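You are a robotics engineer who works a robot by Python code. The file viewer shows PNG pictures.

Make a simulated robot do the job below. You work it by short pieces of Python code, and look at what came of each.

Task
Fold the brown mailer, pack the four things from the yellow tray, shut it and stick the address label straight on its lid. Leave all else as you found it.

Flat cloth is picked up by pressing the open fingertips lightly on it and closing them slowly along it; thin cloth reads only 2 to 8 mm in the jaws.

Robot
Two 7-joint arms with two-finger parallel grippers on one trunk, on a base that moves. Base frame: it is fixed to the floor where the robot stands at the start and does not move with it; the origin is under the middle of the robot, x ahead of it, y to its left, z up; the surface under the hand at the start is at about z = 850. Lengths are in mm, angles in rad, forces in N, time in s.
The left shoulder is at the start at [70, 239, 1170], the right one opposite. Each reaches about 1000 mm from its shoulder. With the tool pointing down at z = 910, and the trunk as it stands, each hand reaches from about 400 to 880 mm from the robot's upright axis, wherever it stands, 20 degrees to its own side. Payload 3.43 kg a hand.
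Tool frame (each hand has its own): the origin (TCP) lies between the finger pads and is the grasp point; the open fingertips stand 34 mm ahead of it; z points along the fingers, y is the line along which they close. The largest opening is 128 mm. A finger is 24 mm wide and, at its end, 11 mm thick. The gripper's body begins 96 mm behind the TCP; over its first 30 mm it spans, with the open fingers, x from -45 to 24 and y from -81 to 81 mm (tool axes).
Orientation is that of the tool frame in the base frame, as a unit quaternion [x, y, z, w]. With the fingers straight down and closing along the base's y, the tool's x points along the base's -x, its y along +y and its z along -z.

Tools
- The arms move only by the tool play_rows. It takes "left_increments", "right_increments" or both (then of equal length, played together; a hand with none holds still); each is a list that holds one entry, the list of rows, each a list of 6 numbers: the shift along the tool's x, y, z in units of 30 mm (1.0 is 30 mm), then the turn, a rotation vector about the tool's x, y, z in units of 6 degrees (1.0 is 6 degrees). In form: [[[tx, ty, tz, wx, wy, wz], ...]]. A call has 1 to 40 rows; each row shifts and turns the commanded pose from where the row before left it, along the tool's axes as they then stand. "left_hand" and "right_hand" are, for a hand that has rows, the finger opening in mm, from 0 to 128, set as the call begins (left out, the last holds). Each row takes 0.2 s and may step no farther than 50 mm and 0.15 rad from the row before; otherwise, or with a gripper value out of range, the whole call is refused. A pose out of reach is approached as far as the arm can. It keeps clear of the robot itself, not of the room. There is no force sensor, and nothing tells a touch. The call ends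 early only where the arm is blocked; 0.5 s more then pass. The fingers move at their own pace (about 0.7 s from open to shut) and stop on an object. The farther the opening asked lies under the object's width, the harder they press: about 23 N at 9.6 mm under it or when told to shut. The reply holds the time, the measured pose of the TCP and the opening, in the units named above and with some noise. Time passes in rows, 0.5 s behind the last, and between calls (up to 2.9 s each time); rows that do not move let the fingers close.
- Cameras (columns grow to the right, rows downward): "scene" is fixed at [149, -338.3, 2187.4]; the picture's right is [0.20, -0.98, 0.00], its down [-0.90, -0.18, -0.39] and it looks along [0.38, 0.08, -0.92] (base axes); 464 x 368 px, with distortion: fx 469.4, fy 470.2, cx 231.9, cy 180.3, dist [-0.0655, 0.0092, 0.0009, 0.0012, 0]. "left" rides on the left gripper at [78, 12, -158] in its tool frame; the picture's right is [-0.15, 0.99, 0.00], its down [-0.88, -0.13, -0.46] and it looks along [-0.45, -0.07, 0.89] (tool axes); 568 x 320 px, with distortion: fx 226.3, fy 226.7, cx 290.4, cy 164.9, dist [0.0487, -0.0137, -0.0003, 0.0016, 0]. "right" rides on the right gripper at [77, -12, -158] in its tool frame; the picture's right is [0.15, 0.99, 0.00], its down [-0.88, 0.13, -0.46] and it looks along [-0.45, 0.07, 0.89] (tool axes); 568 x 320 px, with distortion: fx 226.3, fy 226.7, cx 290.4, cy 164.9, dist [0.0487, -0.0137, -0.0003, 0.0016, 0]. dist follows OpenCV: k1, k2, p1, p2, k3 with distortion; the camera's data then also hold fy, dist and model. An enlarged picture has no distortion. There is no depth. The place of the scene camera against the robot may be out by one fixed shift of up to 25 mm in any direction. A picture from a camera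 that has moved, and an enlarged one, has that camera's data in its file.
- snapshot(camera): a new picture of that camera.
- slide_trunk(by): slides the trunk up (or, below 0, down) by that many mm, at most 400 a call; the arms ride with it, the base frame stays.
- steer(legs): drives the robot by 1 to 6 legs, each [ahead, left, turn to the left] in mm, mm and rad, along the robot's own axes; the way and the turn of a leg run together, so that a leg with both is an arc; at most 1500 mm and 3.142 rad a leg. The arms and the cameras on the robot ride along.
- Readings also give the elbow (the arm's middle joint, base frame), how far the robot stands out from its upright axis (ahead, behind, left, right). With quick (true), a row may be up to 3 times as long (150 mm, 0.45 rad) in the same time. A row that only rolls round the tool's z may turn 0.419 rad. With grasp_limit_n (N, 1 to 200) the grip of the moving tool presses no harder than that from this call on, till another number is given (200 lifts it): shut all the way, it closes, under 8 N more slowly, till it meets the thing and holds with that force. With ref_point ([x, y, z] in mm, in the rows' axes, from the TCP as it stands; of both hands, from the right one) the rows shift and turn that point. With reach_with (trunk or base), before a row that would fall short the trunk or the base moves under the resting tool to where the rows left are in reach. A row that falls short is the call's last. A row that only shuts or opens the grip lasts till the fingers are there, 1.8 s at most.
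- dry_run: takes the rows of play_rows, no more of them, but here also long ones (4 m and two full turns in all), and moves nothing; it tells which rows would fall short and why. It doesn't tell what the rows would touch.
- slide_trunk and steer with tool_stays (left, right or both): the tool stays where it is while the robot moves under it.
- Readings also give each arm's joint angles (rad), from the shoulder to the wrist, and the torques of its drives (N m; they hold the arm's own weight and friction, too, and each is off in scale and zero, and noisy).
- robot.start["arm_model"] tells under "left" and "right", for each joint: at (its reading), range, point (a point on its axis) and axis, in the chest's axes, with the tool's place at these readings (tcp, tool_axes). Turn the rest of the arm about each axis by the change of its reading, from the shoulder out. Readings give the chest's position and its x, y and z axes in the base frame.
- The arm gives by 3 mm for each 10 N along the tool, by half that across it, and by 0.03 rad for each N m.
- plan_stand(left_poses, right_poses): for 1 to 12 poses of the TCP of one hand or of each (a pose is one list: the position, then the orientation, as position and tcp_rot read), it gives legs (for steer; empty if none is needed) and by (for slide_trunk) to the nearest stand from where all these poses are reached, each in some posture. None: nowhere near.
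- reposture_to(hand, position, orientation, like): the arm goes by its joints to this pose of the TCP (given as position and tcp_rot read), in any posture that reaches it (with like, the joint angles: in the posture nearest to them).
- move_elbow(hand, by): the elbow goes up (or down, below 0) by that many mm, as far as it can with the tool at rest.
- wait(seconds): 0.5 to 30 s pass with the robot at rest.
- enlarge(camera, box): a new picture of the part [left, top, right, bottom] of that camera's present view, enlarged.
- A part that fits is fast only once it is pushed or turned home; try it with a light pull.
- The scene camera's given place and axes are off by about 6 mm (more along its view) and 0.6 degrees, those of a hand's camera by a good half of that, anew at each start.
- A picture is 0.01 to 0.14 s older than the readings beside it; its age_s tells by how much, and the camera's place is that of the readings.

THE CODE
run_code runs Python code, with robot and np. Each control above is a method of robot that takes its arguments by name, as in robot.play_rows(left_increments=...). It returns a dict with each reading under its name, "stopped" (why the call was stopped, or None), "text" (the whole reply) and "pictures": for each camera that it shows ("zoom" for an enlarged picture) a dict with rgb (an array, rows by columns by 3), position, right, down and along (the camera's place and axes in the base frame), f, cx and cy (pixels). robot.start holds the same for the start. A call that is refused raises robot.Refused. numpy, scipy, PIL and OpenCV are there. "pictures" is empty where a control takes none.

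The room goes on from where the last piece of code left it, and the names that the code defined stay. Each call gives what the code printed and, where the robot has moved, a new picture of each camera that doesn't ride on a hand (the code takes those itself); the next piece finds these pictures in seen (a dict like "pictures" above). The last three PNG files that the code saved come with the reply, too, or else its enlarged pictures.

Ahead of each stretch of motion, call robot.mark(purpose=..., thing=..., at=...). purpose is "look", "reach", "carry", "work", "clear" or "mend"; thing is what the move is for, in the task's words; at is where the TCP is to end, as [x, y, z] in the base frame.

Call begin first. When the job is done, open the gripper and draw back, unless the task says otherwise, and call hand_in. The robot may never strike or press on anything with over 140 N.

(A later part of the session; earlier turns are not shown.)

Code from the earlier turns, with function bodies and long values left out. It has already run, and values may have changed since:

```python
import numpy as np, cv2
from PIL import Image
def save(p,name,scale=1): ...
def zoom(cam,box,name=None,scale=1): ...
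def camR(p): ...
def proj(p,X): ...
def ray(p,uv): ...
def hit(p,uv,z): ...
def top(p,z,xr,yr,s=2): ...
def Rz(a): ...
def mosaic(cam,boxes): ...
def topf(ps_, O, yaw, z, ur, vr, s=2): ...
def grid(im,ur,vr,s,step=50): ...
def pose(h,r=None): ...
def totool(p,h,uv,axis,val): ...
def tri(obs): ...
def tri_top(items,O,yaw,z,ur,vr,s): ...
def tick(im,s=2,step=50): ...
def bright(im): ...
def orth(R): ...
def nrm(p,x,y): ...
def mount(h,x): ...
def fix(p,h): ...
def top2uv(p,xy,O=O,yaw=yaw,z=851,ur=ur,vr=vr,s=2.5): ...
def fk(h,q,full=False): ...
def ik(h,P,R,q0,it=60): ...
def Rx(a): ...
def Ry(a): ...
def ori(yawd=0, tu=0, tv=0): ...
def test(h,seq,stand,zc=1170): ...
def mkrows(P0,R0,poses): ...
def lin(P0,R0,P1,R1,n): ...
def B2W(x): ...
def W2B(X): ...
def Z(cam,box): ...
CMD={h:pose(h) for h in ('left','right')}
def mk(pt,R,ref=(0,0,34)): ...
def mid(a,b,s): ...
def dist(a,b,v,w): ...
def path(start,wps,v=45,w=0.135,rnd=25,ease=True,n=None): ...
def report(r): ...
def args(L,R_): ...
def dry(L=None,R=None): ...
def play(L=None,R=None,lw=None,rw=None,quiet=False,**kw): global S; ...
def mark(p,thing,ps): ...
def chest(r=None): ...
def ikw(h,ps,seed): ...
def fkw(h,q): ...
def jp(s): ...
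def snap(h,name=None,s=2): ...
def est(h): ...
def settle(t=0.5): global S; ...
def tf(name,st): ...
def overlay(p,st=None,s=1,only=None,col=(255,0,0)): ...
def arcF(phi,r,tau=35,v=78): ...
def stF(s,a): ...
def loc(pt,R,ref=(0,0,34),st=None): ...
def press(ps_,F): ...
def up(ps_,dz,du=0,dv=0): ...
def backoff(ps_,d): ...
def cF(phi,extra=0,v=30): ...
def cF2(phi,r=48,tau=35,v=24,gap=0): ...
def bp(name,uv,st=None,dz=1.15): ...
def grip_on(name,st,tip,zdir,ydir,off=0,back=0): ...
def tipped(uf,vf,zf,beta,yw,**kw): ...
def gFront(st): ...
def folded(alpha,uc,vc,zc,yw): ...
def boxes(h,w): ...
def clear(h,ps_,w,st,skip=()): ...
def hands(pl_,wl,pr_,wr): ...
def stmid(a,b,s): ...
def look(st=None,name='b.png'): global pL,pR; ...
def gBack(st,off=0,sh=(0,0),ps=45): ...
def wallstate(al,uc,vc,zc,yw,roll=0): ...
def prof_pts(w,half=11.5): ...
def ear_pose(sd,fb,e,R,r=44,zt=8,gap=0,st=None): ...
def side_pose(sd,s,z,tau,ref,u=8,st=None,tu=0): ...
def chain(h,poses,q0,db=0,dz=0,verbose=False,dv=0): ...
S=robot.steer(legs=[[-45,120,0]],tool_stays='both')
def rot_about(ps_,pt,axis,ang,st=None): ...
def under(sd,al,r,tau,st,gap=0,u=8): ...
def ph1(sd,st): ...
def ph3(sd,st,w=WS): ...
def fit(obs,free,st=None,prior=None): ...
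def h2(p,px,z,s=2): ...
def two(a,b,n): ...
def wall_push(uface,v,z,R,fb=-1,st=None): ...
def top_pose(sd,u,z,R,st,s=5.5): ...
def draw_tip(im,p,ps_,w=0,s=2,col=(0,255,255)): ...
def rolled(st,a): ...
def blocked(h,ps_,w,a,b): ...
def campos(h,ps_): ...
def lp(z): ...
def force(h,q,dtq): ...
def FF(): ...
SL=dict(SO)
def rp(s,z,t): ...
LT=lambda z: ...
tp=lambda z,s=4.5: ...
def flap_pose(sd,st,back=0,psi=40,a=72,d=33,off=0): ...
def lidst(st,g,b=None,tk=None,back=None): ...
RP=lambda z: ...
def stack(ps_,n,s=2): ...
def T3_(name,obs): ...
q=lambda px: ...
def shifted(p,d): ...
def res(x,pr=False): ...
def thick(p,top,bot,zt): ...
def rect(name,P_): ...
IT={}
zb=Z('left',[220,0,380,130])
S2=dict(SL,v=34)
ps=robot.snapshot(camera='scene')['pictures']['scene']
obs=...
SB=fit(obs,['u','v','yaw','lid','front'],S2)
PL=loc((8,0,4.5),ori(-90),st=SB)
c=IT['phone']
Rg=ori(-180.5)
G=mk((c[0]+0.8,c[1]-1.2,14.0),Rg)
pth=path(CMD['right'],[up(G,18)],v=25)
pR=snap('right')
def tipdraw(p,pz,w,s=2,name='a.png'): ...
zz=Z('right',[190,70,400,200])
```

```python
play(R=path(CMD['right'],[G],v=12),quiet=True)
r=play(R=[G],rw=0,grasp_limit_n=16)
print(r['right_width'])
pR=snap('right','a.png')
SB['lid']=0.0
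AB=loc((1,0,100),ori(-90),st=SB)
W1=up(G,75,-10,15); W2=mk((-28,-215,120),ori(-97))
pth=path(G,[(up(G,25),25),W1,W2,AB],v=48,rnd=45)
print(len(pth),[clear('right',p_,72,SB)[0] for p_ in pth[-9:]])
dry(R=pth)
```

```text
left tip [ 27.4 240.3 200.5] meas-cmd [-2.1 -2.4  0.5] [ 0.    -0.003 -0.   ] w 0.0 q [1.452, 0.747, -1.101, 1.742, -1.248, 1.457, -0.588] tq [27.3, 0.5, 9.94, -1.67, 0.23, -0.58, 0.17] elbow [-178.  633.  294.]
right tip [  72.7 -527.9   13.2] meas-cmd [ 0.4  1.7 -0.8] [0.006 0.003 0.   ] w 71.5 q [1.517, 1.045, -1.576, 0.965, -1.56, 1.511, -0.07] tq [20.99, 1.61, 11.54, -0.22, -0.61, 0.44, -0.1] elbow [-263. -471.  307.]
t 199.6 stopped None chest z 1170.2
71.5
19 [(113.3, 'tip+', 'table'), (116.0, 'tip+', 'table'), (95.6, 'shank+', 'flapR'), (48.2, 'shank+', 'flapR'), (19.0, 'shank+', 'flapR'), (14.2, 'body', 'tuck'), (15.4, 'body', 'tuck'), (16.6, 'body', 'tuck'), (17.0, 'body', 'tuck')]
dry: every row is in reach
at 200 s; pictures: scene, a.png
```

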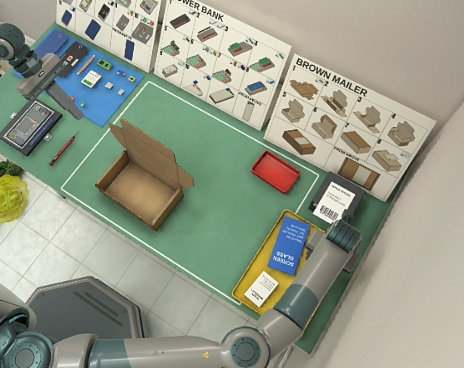

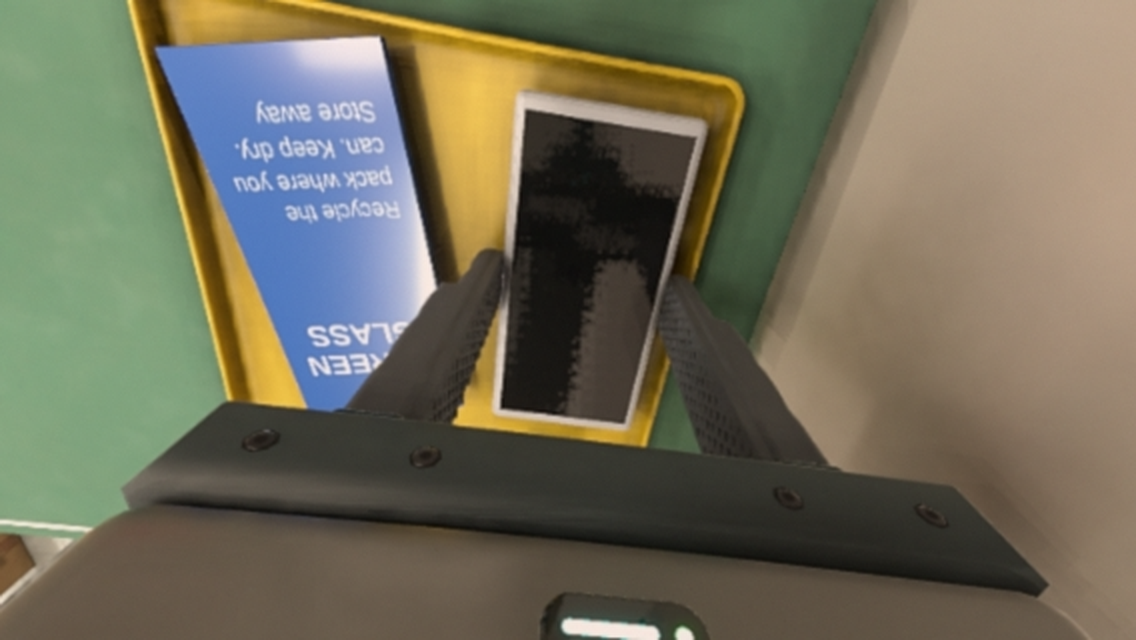

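```python
AB=loc((0,0,88),ori(-90),st=SB)
W2=mk((-34,-215,112),ori(-97))
pth=path(G,[(up(G,25),25),W1,W2,AB],v=48,rnd=45)
PL=loc((1,0,2.8),ori(-90),st=SB)
mark('carry','phone',PL)
play(R=pth)
look(SB,'a.png')
```

```text
left tip [ 28.  241.5 200.6] meas-cmd [-1.6 -1.1  0.5] [-0.005 -0.002 -0.001] w 0.0 q [1.461, 0.752, -1.115, 1.744, -1.243, 1.449, -0.59] tq [26.65, 0.72, 9.69, -1.67, 0.22, -0.53, 0.18] elbow [-179.  635.  296.]
right tip [-23.9  37.8  87.6] meas-cmd [-0.5  1.1 -0.4] [ 0.003 -0.002 -0.005] w 71.5 q [1.649, 0.497, -1.562, 1.899, -1.496, 1.587, -0.112] tq [25.22, 0.87, 15.23, -1.11, -0.38, 0.01, -0.04] elbow [-117. -291.  349.]
t 204.7 stopped None chest z 1169.9
at 205 s; pictures: scene, a.png
```

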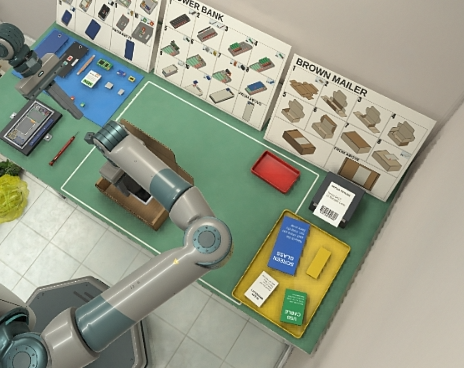

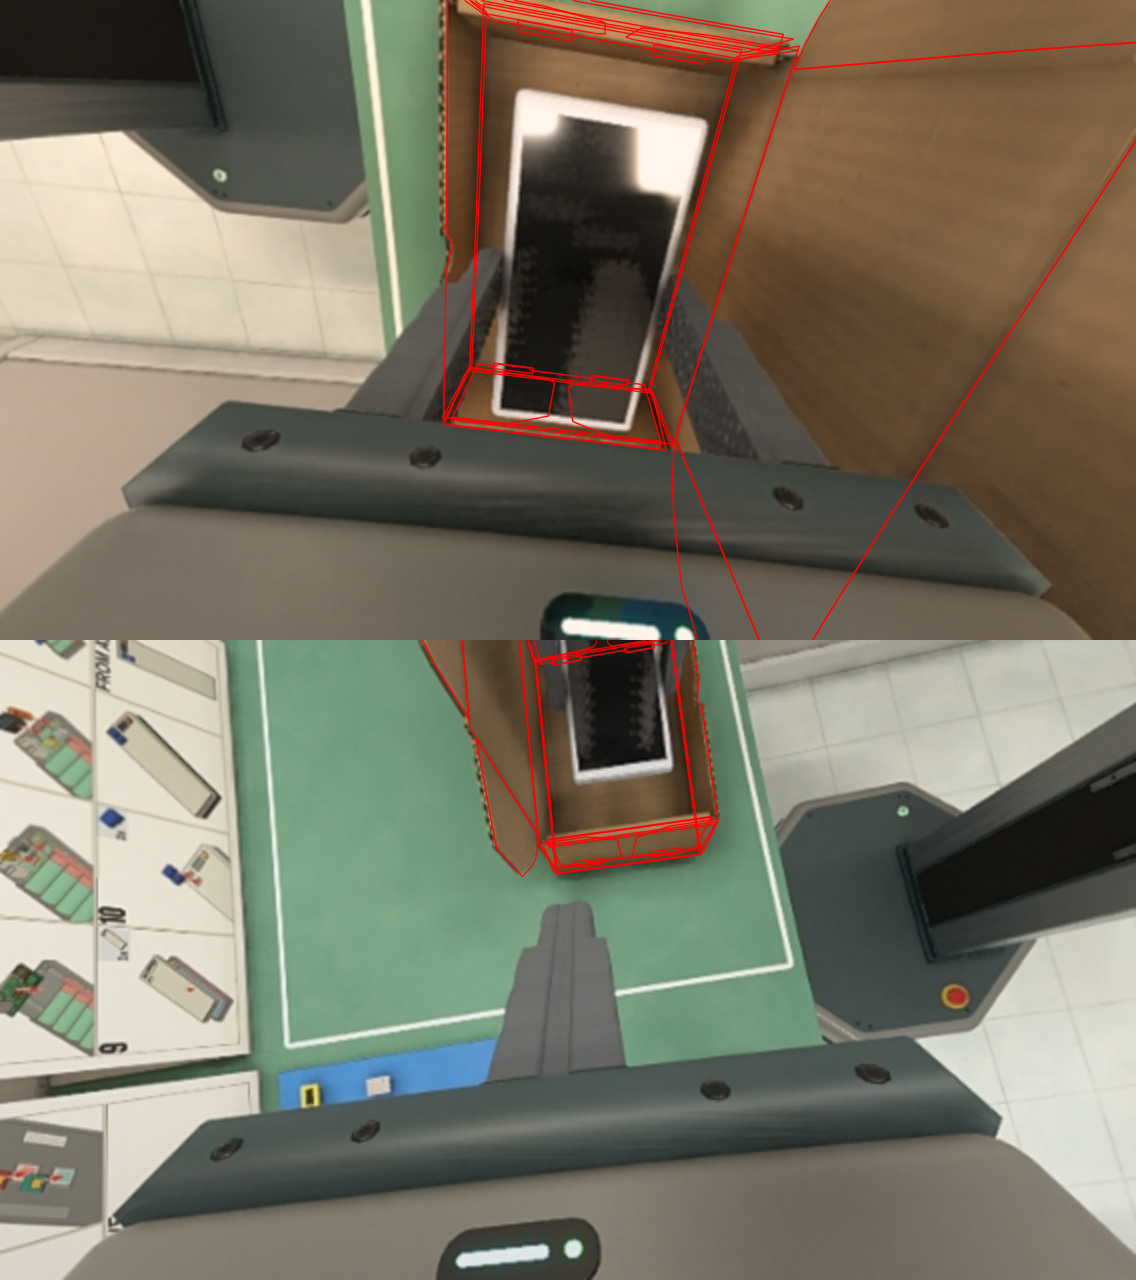

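```python
PL=loc((0,-3,2.6),ori(-90),st=SB)
mark('carry','phone',PL)
play(R=path(CMD['right'],[(up(PL,14),30),(PL,9)],rnd=6))
look(SB,'a.png')
```

```text
left tip [ 28.  241.5 200.6] meas-cmd [-1.6 -1.1  0.5] [-0.005 -0.002 -0.001] w 0.0 q [1.461, 0.752, -1.115, 1.744, -1.243, 1.449, -0.59] tq [27.12, 0.94, 9.46, -1.78, 0.22, -0.44, 0.21] elbow [-179.  635.  296.]
right tip [-23.2  34.5   2.8] meas-cmd [0.4 0.8 0.2] [ 0.003 -0.002 -0.005] w 71.5 q [1.522, 0.501, -1.628, 1.897, -1.642, 1.503, -0.113] tq [24.51, 0.13, 14.71, -0.26, -0.4, 0.18, 0.05] elbow [-116. -292.  296.]
t 206.2 stopped None chest z 1169.9
at 206 s; pictures: scene, a.png
```

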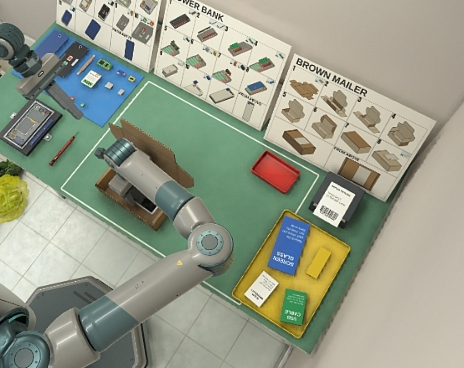

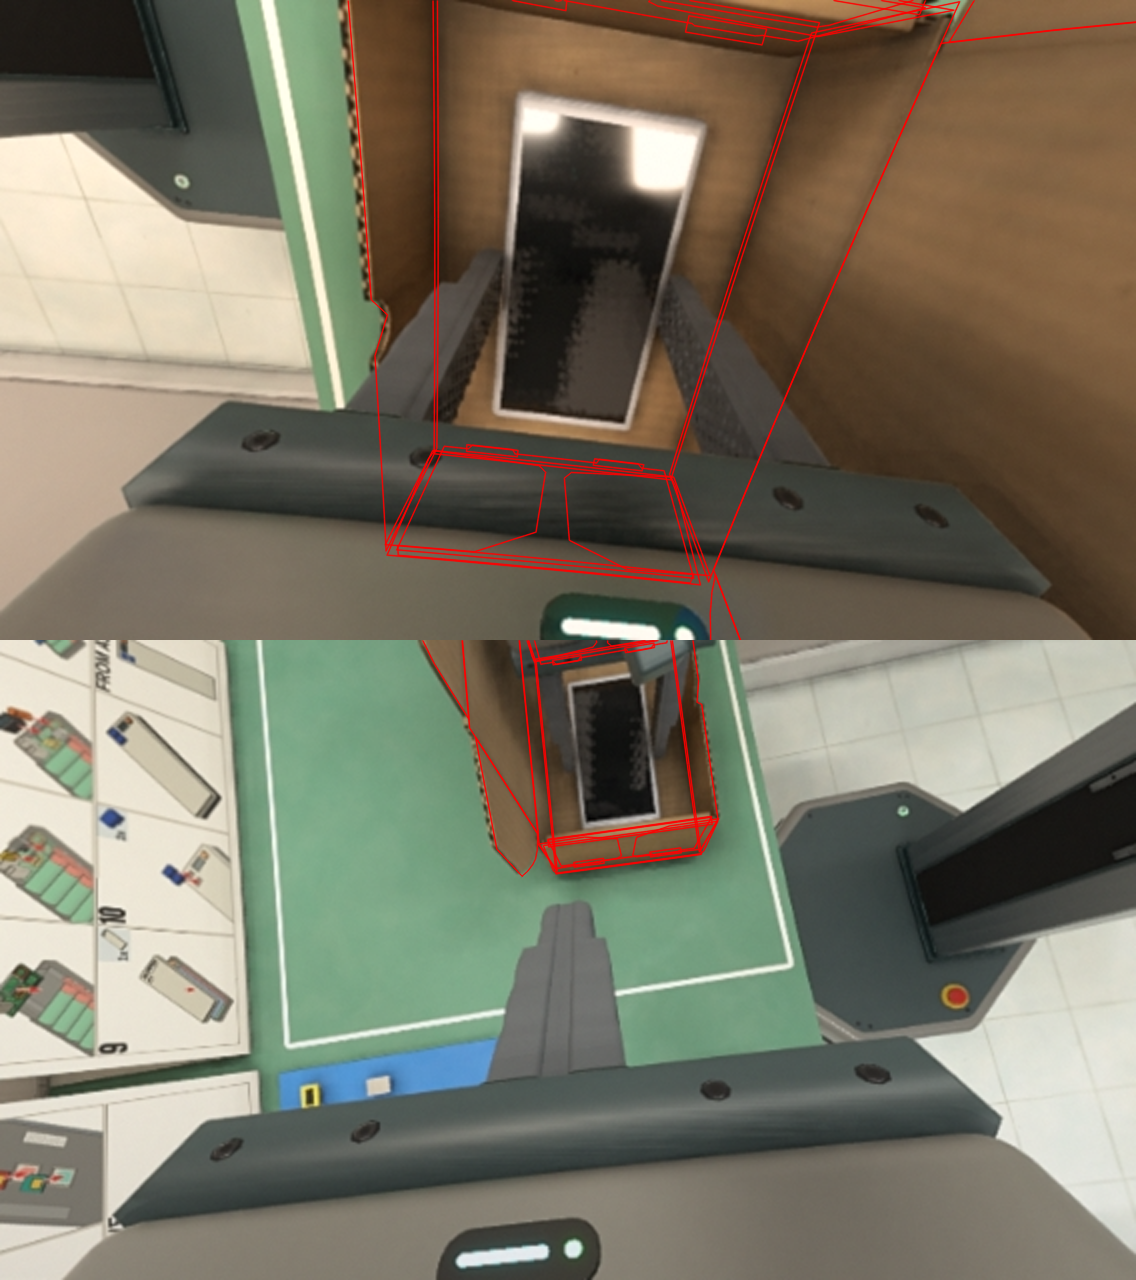

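```python
mark('clear','phone',up(PL,90))
play(R=[PL],rw=87,quiet=True)
c=IT['glass']; Gg=mk((c[0]+0.8,c[1]-1.2,11.5),ori(-180+11.4))
W2=mk((-34,-200,105),ori(-100))
pth=path(PL,[(up(PL,20),25),(up(PL,92,-4),40),W2,up(Gg,70,-10,10),(up(Gg,20),25)],v=48,rnd=35)
print(len(pth),min(clear('right',p_,87,SB,skip=('floor','table'))[0] for p_ in pth))
mark('reach','screen glass',Gg)
if dry(R=pth): play(R=pth)
pR=snap('right','b.png'); pL=snap('left')
zz=Z('right',[190,70,400,200]); tipdraw(zz,(pR['tool'][0]+np.array([0,0,-20]),pR['tool'][1]),87)
```

```text
19 (5.8, 'shank-', 'front')
dry: every row is in reach
left tip [ 25.6 239.9 200.6] meas-cmd [-4.  -2.7  0.5] [-0.003 -0.003  0.001] w 0.0 q [1.461, 0.75, -1.115, 1.742, -1.243, 1.449, -0.592] tq [26.43, 0.42, 9.36, -1.78, 0.2, -0.56, 0.29] elbow [-179.  635.  296.]
right tip [  68.8 -424.8   32.2] meas-cmd [-1.  -1.1  0.7] [ 0.001  0.004 -0.002] w 86.3 q [1.56, 1.059, -1.595, 1.304, -1.567, 1.536, 0.047] tq [22.44, -0.03, 13.89, -0.45, -0.16, 0.35, -0.02] elbow [-269. -472.  318.]
t 211.8 stopped None chest z 1170.7
at 212 s; pictures: scene, b.png, a.png
```

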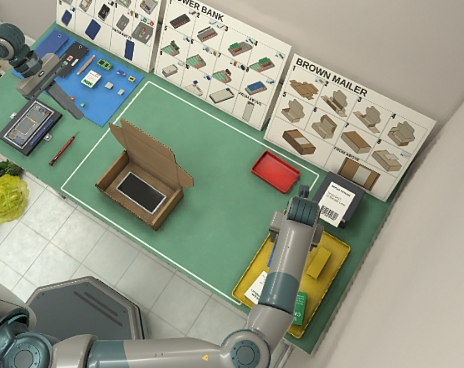

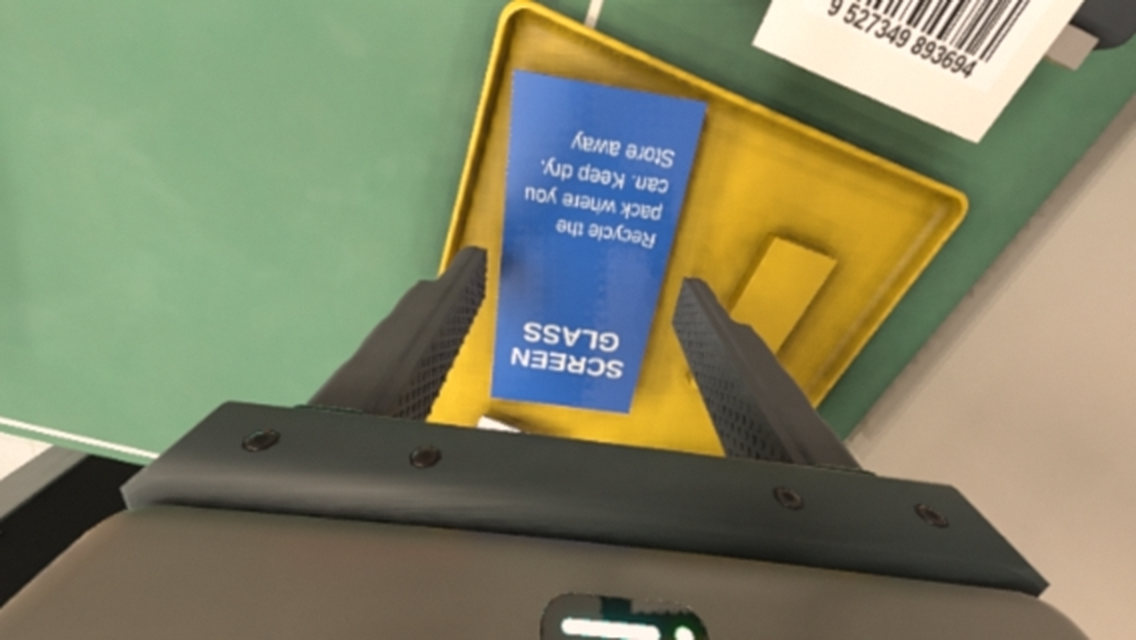

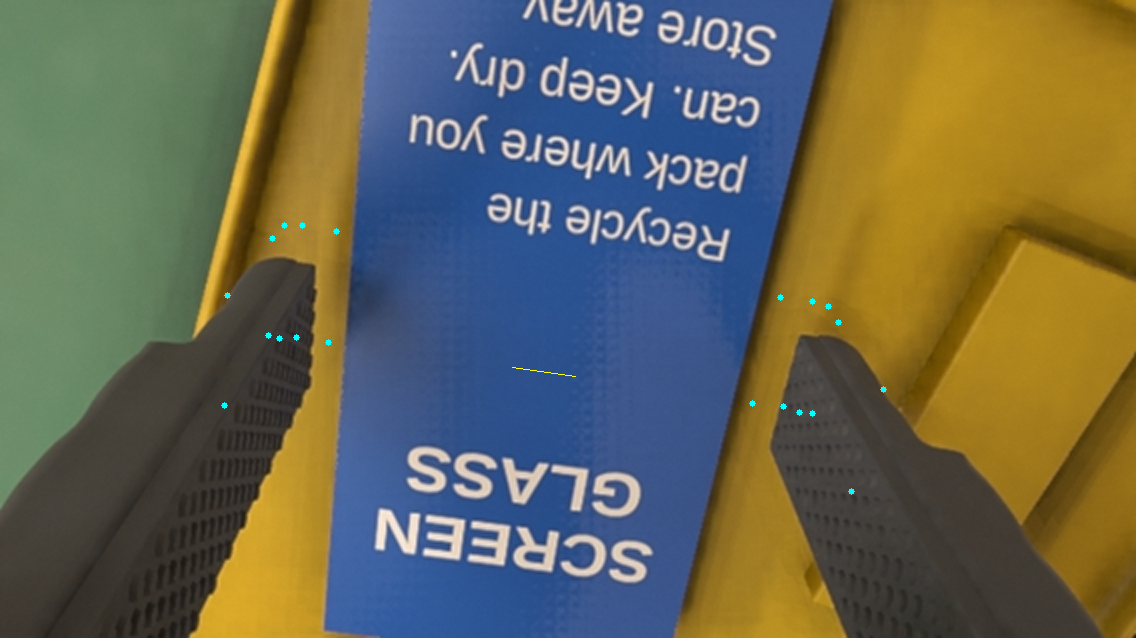

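```python
Gg=up(Gg,0,0,0.7)
play(R=path(CMD['right'],[Gg],v=12),quiet=True)
r=play(R=[Gg],rw=0,grasp_limit_n=10)
w=r['right_width']; print(w)
if 72<w<82:
    AB=loc((0,-3,80),ori(-90),st=SB); PLg=loc((0,-3,9.5),ori(-90),st=SB)
    mark('carry','screen glass',PLg)
    W2=mk((-34,-215,105),ori(-97))
    pth=path(Gg,[(up(Gg,25),25),up(Gg,72,-14,12),W2,loc((-4,-30,100),ori(-90),st=SB),(loc((0,-3,84),ori(-90),st=SB),30)],v=48,rnd=40)
    print(len(pth),min(clear('right',p_,w,SB,skip=('floor','table'))[0] for p_ in pth))
    play(R=pth)
look(SB,'a.png')
```

```text
left tip [ 25.5 239.8 200.7] meas-cmd [-4.1 -2.8  0.6] [-0.003 -0.003  0.001] w 0.0 q [1.461, 0.75, -1.115, 1.742, -1.243, 1.449, -0.592] tq [27.34, 0.56, 9.5, -2.02, 0.13, -0.52, 0.22] elbow [-179.  635.  296.]
right tip [  70.7 -423.1   12.2] meas-cmd [ 0.8 -0.2  0.7] [0.003 0.003 0.   ] w 77.5 q [1.527, 1.056, -1.597, 1.299, -1.571, 1.501, 0.045] tq [22.28, 0.98, 12.48, -0.44, -0.34, 0.33, -0.02] elbow [-266. -471.  310.]
t 213.8 stopped None chest z 1170.7
77.5
18 (16.6, 'body', 'tuck')
left tip [ 26.9 242.6 200.9] meas-cmd [-2.7 -0.   0.8] [-0.003 -0.003  0.001] w 0.0 q [1.456, 0.752, -1.112, 1.744, -1.244, 1.447, -0.592] tq [26.57, 0.24, 9.89, -1.83, 0.14, -0.55, 0.12] elbow [-179.  635.  296.]
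right tip [-26.2  36.1  86.2] meas-cmd [-2.5  2.3  2.2] [ 0.007 -0.    -0.001] w 77.5 q [1.641, 0.503, -1.56, 1.908, -1.501, 1.585, -0.11] tq [24.19, -0.13, 14.05, -1.13, -0.26, 0.16, -0.08] elbow [-117. -291.  352.]
t 218.5 stopped None chest z 1172.4
at 218 s; pictures: scene, a.png
```

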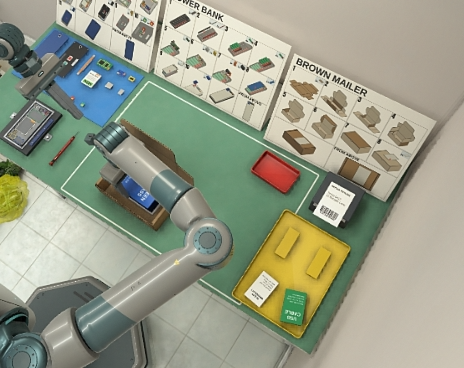

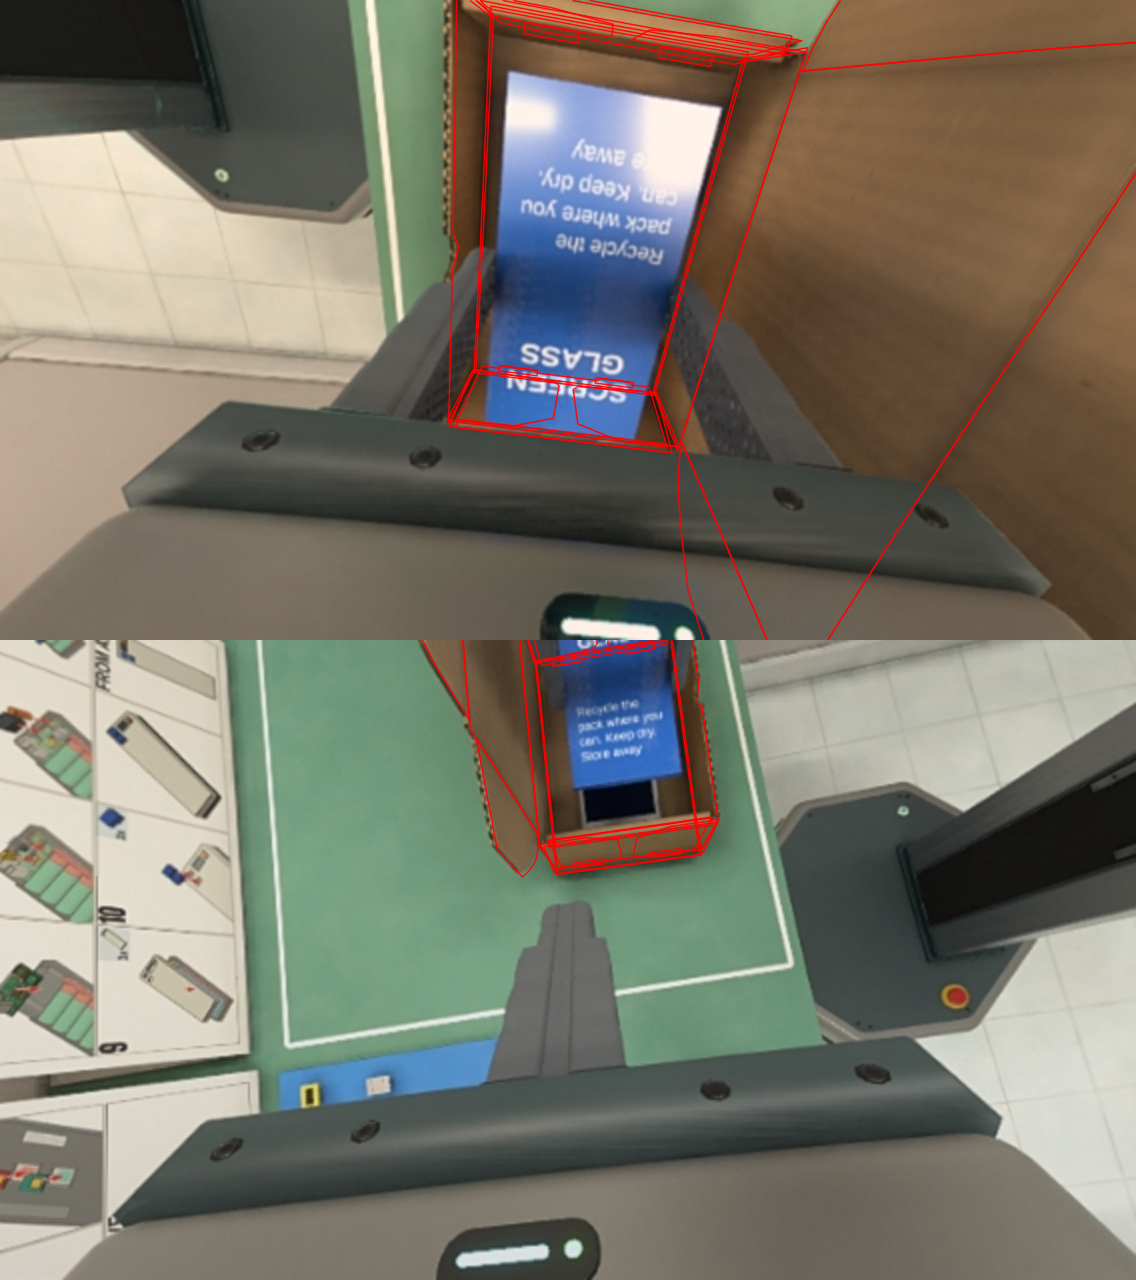

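```python
PLg=loc((0.5,-3,9.0),ori(-90),st=SB)
play(R=path(CMD['right'],[(up(PLg,14),30),(PLg,9)],rnd=6))
look(SB,'a.png')
# measure the usb box and card again in the scene picture for the approach
print(IT)
```

```text
left tip [ 26.7 242.3 200.9] meas-cmd [-2.8 -0.3  0.8] [-0.004 -0.003 -0.002] w 0.0 q [1.456, 0.752, -1.112, 1.744, -1.246, 1.447, -0.592] tq [26.84, 0.82, 9.78, -1.41, 0.15, -0.57, 0.24] elbow [-179.  635.  296.]
right tip [-25.5  36.2   8.7] meas-cmd [-2.2  2.5 -0.3] [ 0.004  0.002 -0.001] w 77.5 q [1.527, 0.501, -1.621, 1.901, -1.634, 1.51, -0.113] tq [24.22, -0.12, 13.87, -0.34, -0.36, 0.23, 0.01] elbow [-117. -293.  301.]
t 219.8 stopped None chest z 1172.4
{'glass': array([  69.15637086, -422.51885446]), 'phone': array([  71.53277083, -528.63222864]), 'card': array([ -77.80888266, -420.06062267]), 'usb': array([ -74.98474017, -518.5962828 ])}
at 220 s; pictures: scene, a.png
```

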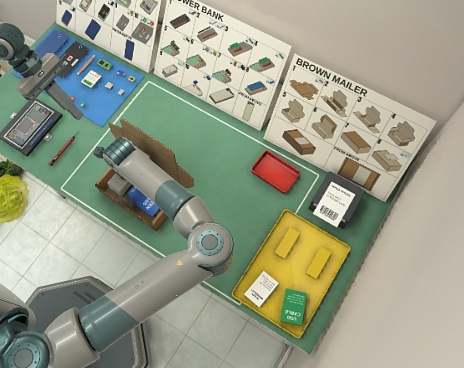

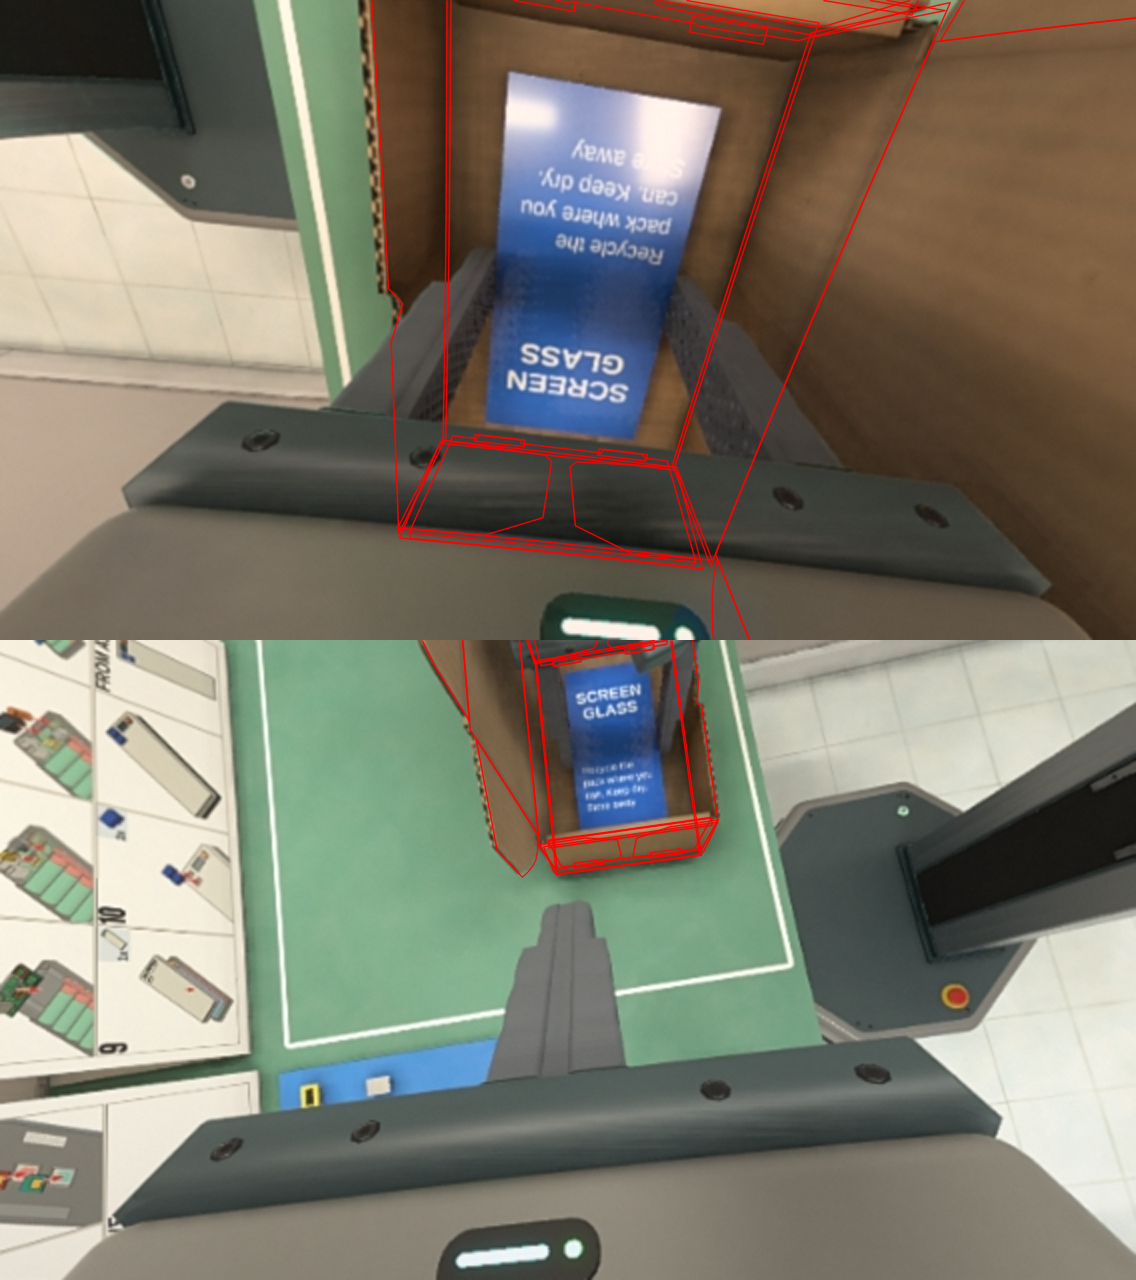

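```python
mark('clear','screen glass',up(PLg,85))
play(R=[PLg],rw=85,quiet=True)
c=IT['usb']; Gu=mk((c[0]+0.5,c[1]-0.8,15.5),ori(-180+19.2))
W2=mk((-45,-200,100),ori(-100))
pth=path(PLg,[(up(PLg,20),25),(up(PLg,86,-4),40),W2,up(Gu,65,0,18),(up(Gu,22),25)],v=48,rnd=35)
print(len(pth),min(clear('right',p_,85,SB,skip=('floor','table'))[0] for p_ in pth))
print(chain('right',pth,S['right_joint angles']))
mark('reach','USB cable',Gu)
if dry(R=pth): play(R=pth)
pR=snap('right','b.png'); pL=snap('left')
zz=Z('right',[190,70,400,200]); tipdraw(zz,(pR['tool'][0]+np.array([0,0,-10]),pR['tool'][1]),85)
```

```text
18 (7.6, 'shank-', 'front')
(0.0, 0.39, 289, -536, array([ 1.65757273,  1.42483532, -1.71457112,  1.56731902, -1.55710107,
        1.51298586, -0.18971139]))
dry: every row is in reach
left tip [ 27.2 240.4 201.8] meas-cmd [-2.5 -2.3  1.7] [-0.001 -0.004  0.003] w 0.0 q [1.456, 0.75, -1.114, 1.74, -1.244, 1.449, -0.593] tq [26.66, 0.05, 9.68, -1.25, 0.24, -0.53, 0.25] elbow [-180.  634.  294.]
right tip [ -75.1 -517.9   37. ] meas-cmd [-0.6  1.5 -0.5] [-0.001  0.002  0.003] w 84.7 q [1.51, 1.433, -1.531, 1.585, -1.58, 1.55, -0.182] tq [11.75, 1.49, 14.22, -0.99, -0.27, 0.1, 0.03] elbow [-416. -538.  319.]
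t 225.5 stopped None chest z 1171.0
at 226 s; pictures: scene, b.png, a.png
```

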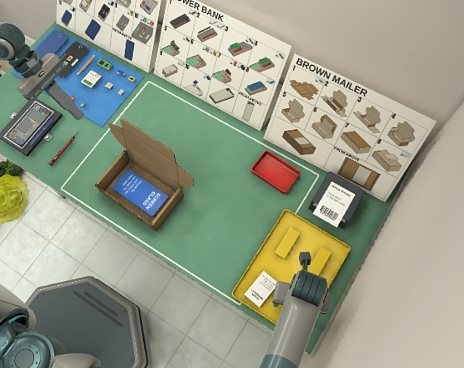

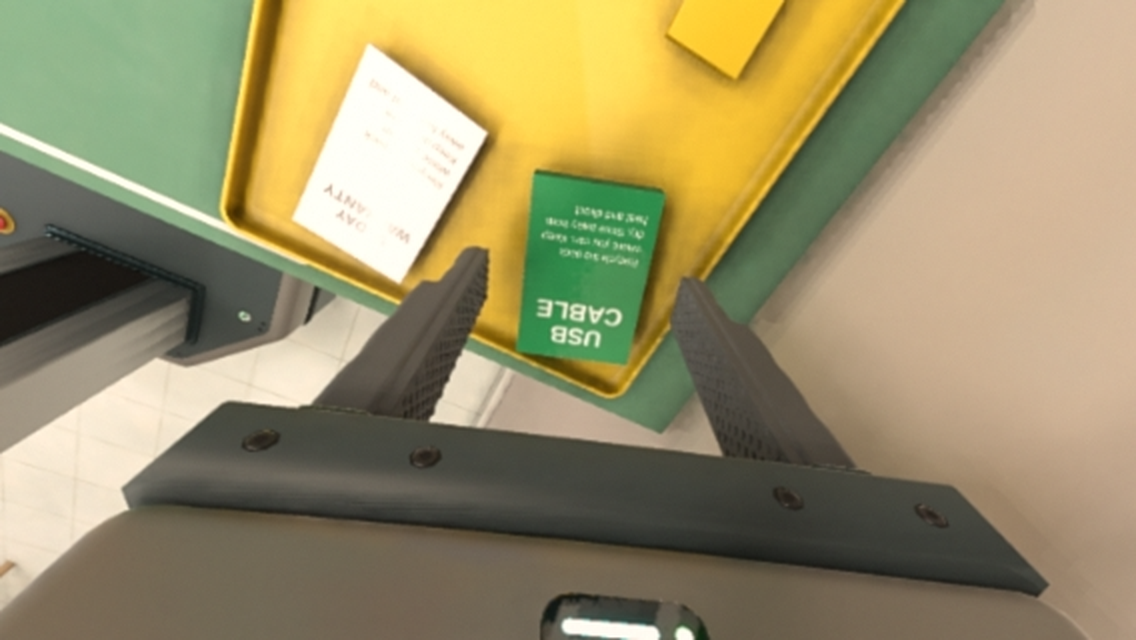

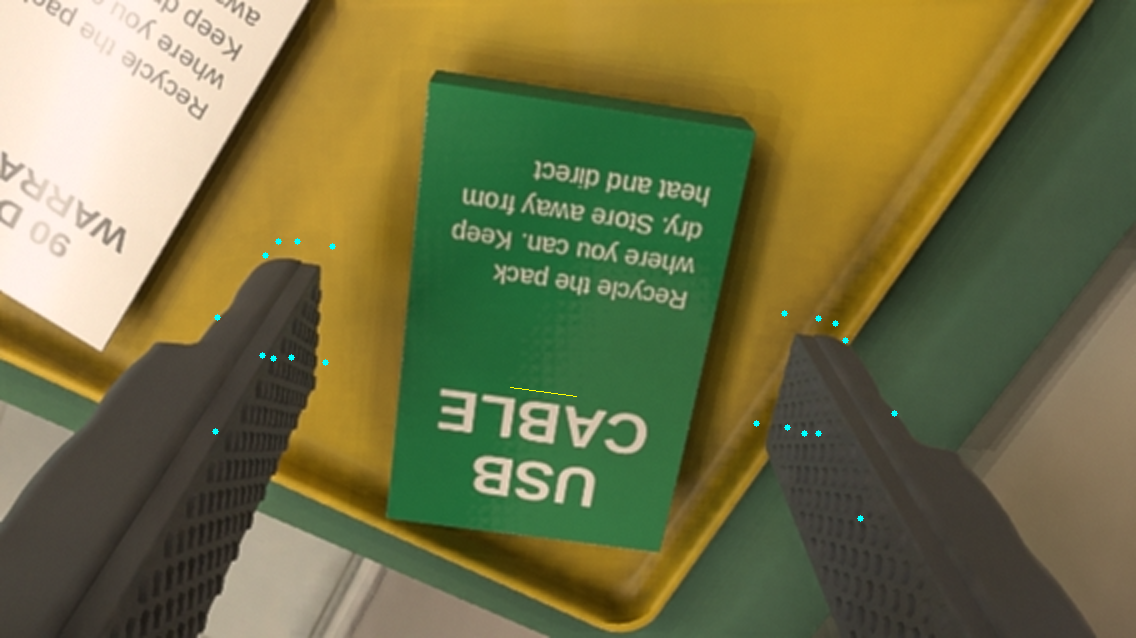

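```python
a=h2(zz,(431,82),28); print(a,[h2(zz,(436,71),z).round(1) for z in (12,14,16,18)])
b=h2(zz,(754,129),28); print(b,[h2(zz,(745,118),z).round(1) for z in (12,14,16,18)])
pR0=pR
# the card, measured again from here
C=[h2(pR,px,16.5) for px in [(369,43),(489,132),(401,283),(292,216)]]; IT['card2']=rect('card',C)
Gu=up(Gu,0.8,0.3,-1.0)
play(R=path(CMD['right'],[Gu],v=13),rw=68,quiet=True)
r=play(R=[Gu],rw=0,grasp_limit_n=10)
w=r['right_width']; print(w)
if 52<w<61:
    PLu=loc((2,-3,18.4),ori(-90),st=SB)
    mark('carry','USB cable',PLu)
    W2=mk((-45,-215,100),ori(-97))
    pth=path(Gu,[(up(Gu,25),25),up(Gu,65,0,25),W2,loc((0,-22,96),ori(-90),st=SB),(up(PLu,22),35)],v=48,rnd=30)
    print(len(pth),min(clear('right',p_,w,SB,skip=('floor','table'))[0] for p_ in pth))
    print([W2B(p_[0]+34*p_[1][:,2]).round().tolist() for p_ in pth[-9:]])
    play(R=pth)
look(SB,'a.png')
```

```text
[ -44.15563399 -477.21197472   28.        ] [array([ -44.8, -476.9,   12. ]), array([ -44.5, -476.9,   14. ]), array([ -44.2, -477. ,   16. ]), array([ -43.8, -477. ,   18. ])]
[ -25.02560202 -530.19764499   28.        ] [array([ -25.5, -531.5,   12. ]), array([ -25.3, -531.1,   14. ]), array([ -25.1, -530.6,   16. ]), array([ -25. , -530.1,   18. ])]
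card centre [ -78.  -420.1] len 84.2 wid 53.7 yaw -8.7 -8.3
left tip [ 27.2 240.4 201.8] meas-cmd [-2.5 -2.3  1.7] [-0.001 -0.004  0.003] w 0.0 q [1.456, 0.75, -1.114, 1.74, -1.244, 1.449, -0.593] tq [26.82, 1.01, 9.55, -1.67, 0.21, -0.51, 0.2] elbow [-180.  634.  294.]
right tip [ -74.8 -518.7   15.9] meas-cmd [-0.5  1.7 -0.4] [0.001 0.003 0.003] w 57.0 q [1.471, 1.431, -1.543, 1.58, -1.585, 1.497, -0.183] tq [13.19, 2.07, 15.61, -0.15, -0.19, 0.25, 0.11] elbow [-418. -541.  314.]
t 227.9 stopped None chest z 1171.0
57.0
18 (10.6, 'body', 'lid')
[[-48.0, -247.0, 98.0], [-44.0, -205.0, 100.0], [-40.0, -159.0, 99.0], [-36.0, -113.0, 98.0], [-32.0, -67.0, 97.0], [-28.0, -21.0, 97.0], [-24.0, 16.0, 83.0], [-22.0, 29.0, 53.0], [-22.0, 33.0, 40.0]]
left tip [ 26.1 241.2 200.9] meas-cmd [-3.5 -1.4  0.8] [-0.004 -0.002  0.001] w 0.0 q [1.473, 0.749, -1.112, 1.737, -1.234, 1.457, -0.586] tq [26.36, 0.31, 9.31, -1.1, 0.2, -0.59, 0.07] elbow [-176.  630.  293.]
right tip [-21.7  33.1  39.3] meas-cmd [-0.  -0.4 -1.1] [ 0.     0.    -0.001] w 57.0 q [1.607, 0.503, -1.62, 1.901, -1.555, 1.529, -0.122] tq [23.63, 0.26, 14.92, 0.2, -0.16, 0.25, 0.04] elbow [-117. -295.  324.]
t 232.8 stopped None chest z 1163.1
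at 233 s; pictures: scene, a.png
```

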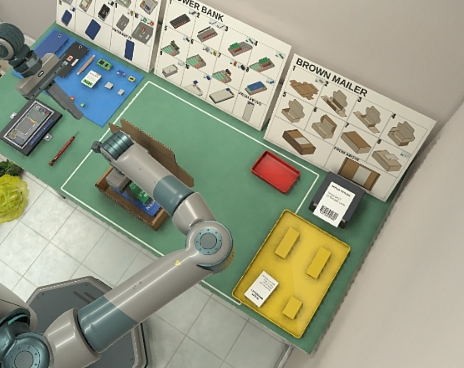

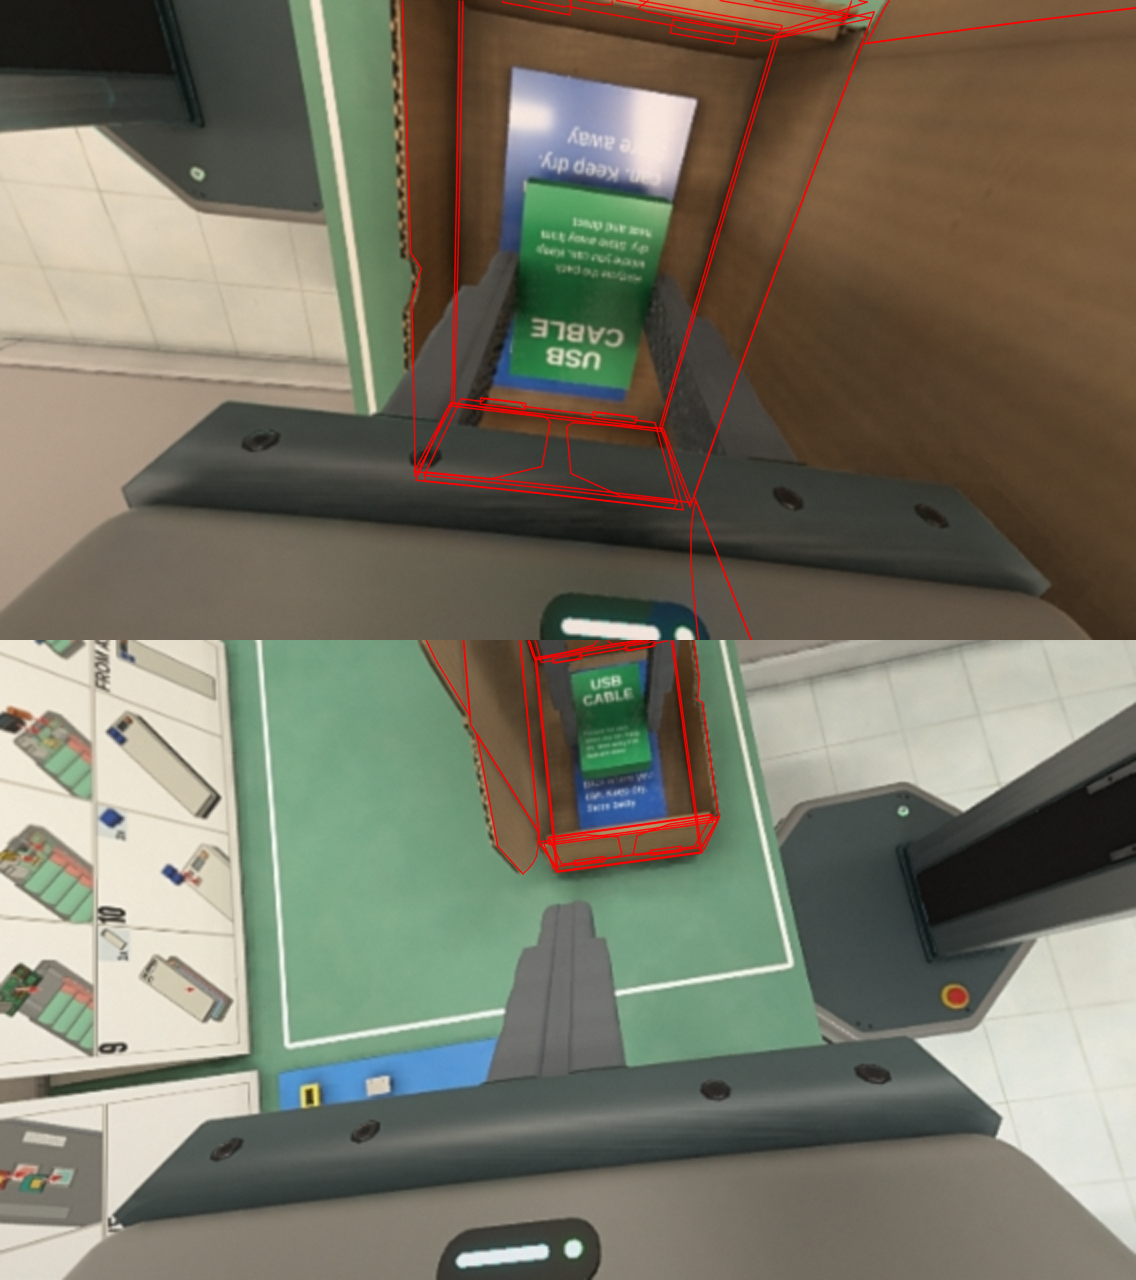

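```python
PLu=loc((2,-3,18.2),ori(-90),st=SB)
play(R=path(CMD['right'],[(PLu,10)]),quiet=True)
pz=snap('right'); pzl=snap('left')
mark('clear','USB cable',up(PLu,78))
play(R=[PLu],rw=67,quiet=True)
c=IT['card2']; Gc=mk((c[0]+0.5,c[1]-1.0,12.2),ori(-180-8.5))
W2=mk((-45,-170,96),ori(-105))
pth=path(PLu,[(up(PLu,20),25),(up(PLu,76,-2),40),W2,up(Gc,60,0,18),(up(Gc,18),25)],v=48,rnd=35)
print(len(pth),min(clear('right',p_,67,SB,skip=('floor','table'))[0] for p_ in pth))
ck=chain('right',pth,S['right_joint angles']); print(ck)
mark('reach','warranty card',Gc)
if ck[3]>-545 and dry(R=pth): play(R=pth)
pR=snap('right'); pL=snap('left'); two(pR,pL,'b.png')
zz=Z('right',[190,70,400,200]); tipdraw(zz,(pR['tool'][0]+np.array([0,0,-14]),pR['tool'][1]),67)
```

```text
20 (9.5, 'body', 'lid')
(0.0, 0.41, 298, -531, array([ 1.69566403,  1.38503237, -1.75400258,  1.81096628, -1.56194942,
        1.50640078,  0.576103  ]))
dry: every row is in reach
left tip [ 26.4 238.8 200.6] meas-cmd [-3.2 -3.8  0.5] [-0.003 -0.004 -0.001] w 0.0 q [1.459, 0.75, -1.115, 1.738, -1.243, 1.447, -0.593] tq [26.6, 0.98, 9.59, -1.89, 0.21, -0.47, 0.16] elbow [-181.  632.  299.]
right tip [ -75.8 -419.8   31.9] meas-cmd [1.6 1.3 1.7] [ 0.     0.    -0.004] w 66.9 q [1.574, 1.395, -1.621, 1.829, -1.585, 1.52, 0.59] tq [14.0, 0.23, 14.33, -0.24, -0.31, 0.41, 0.07] elbow [-397. -534.  320.]
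t 239.6 stopped None chest z 1171.8
at 240 s; pictures: scene, b.png, a.png
```

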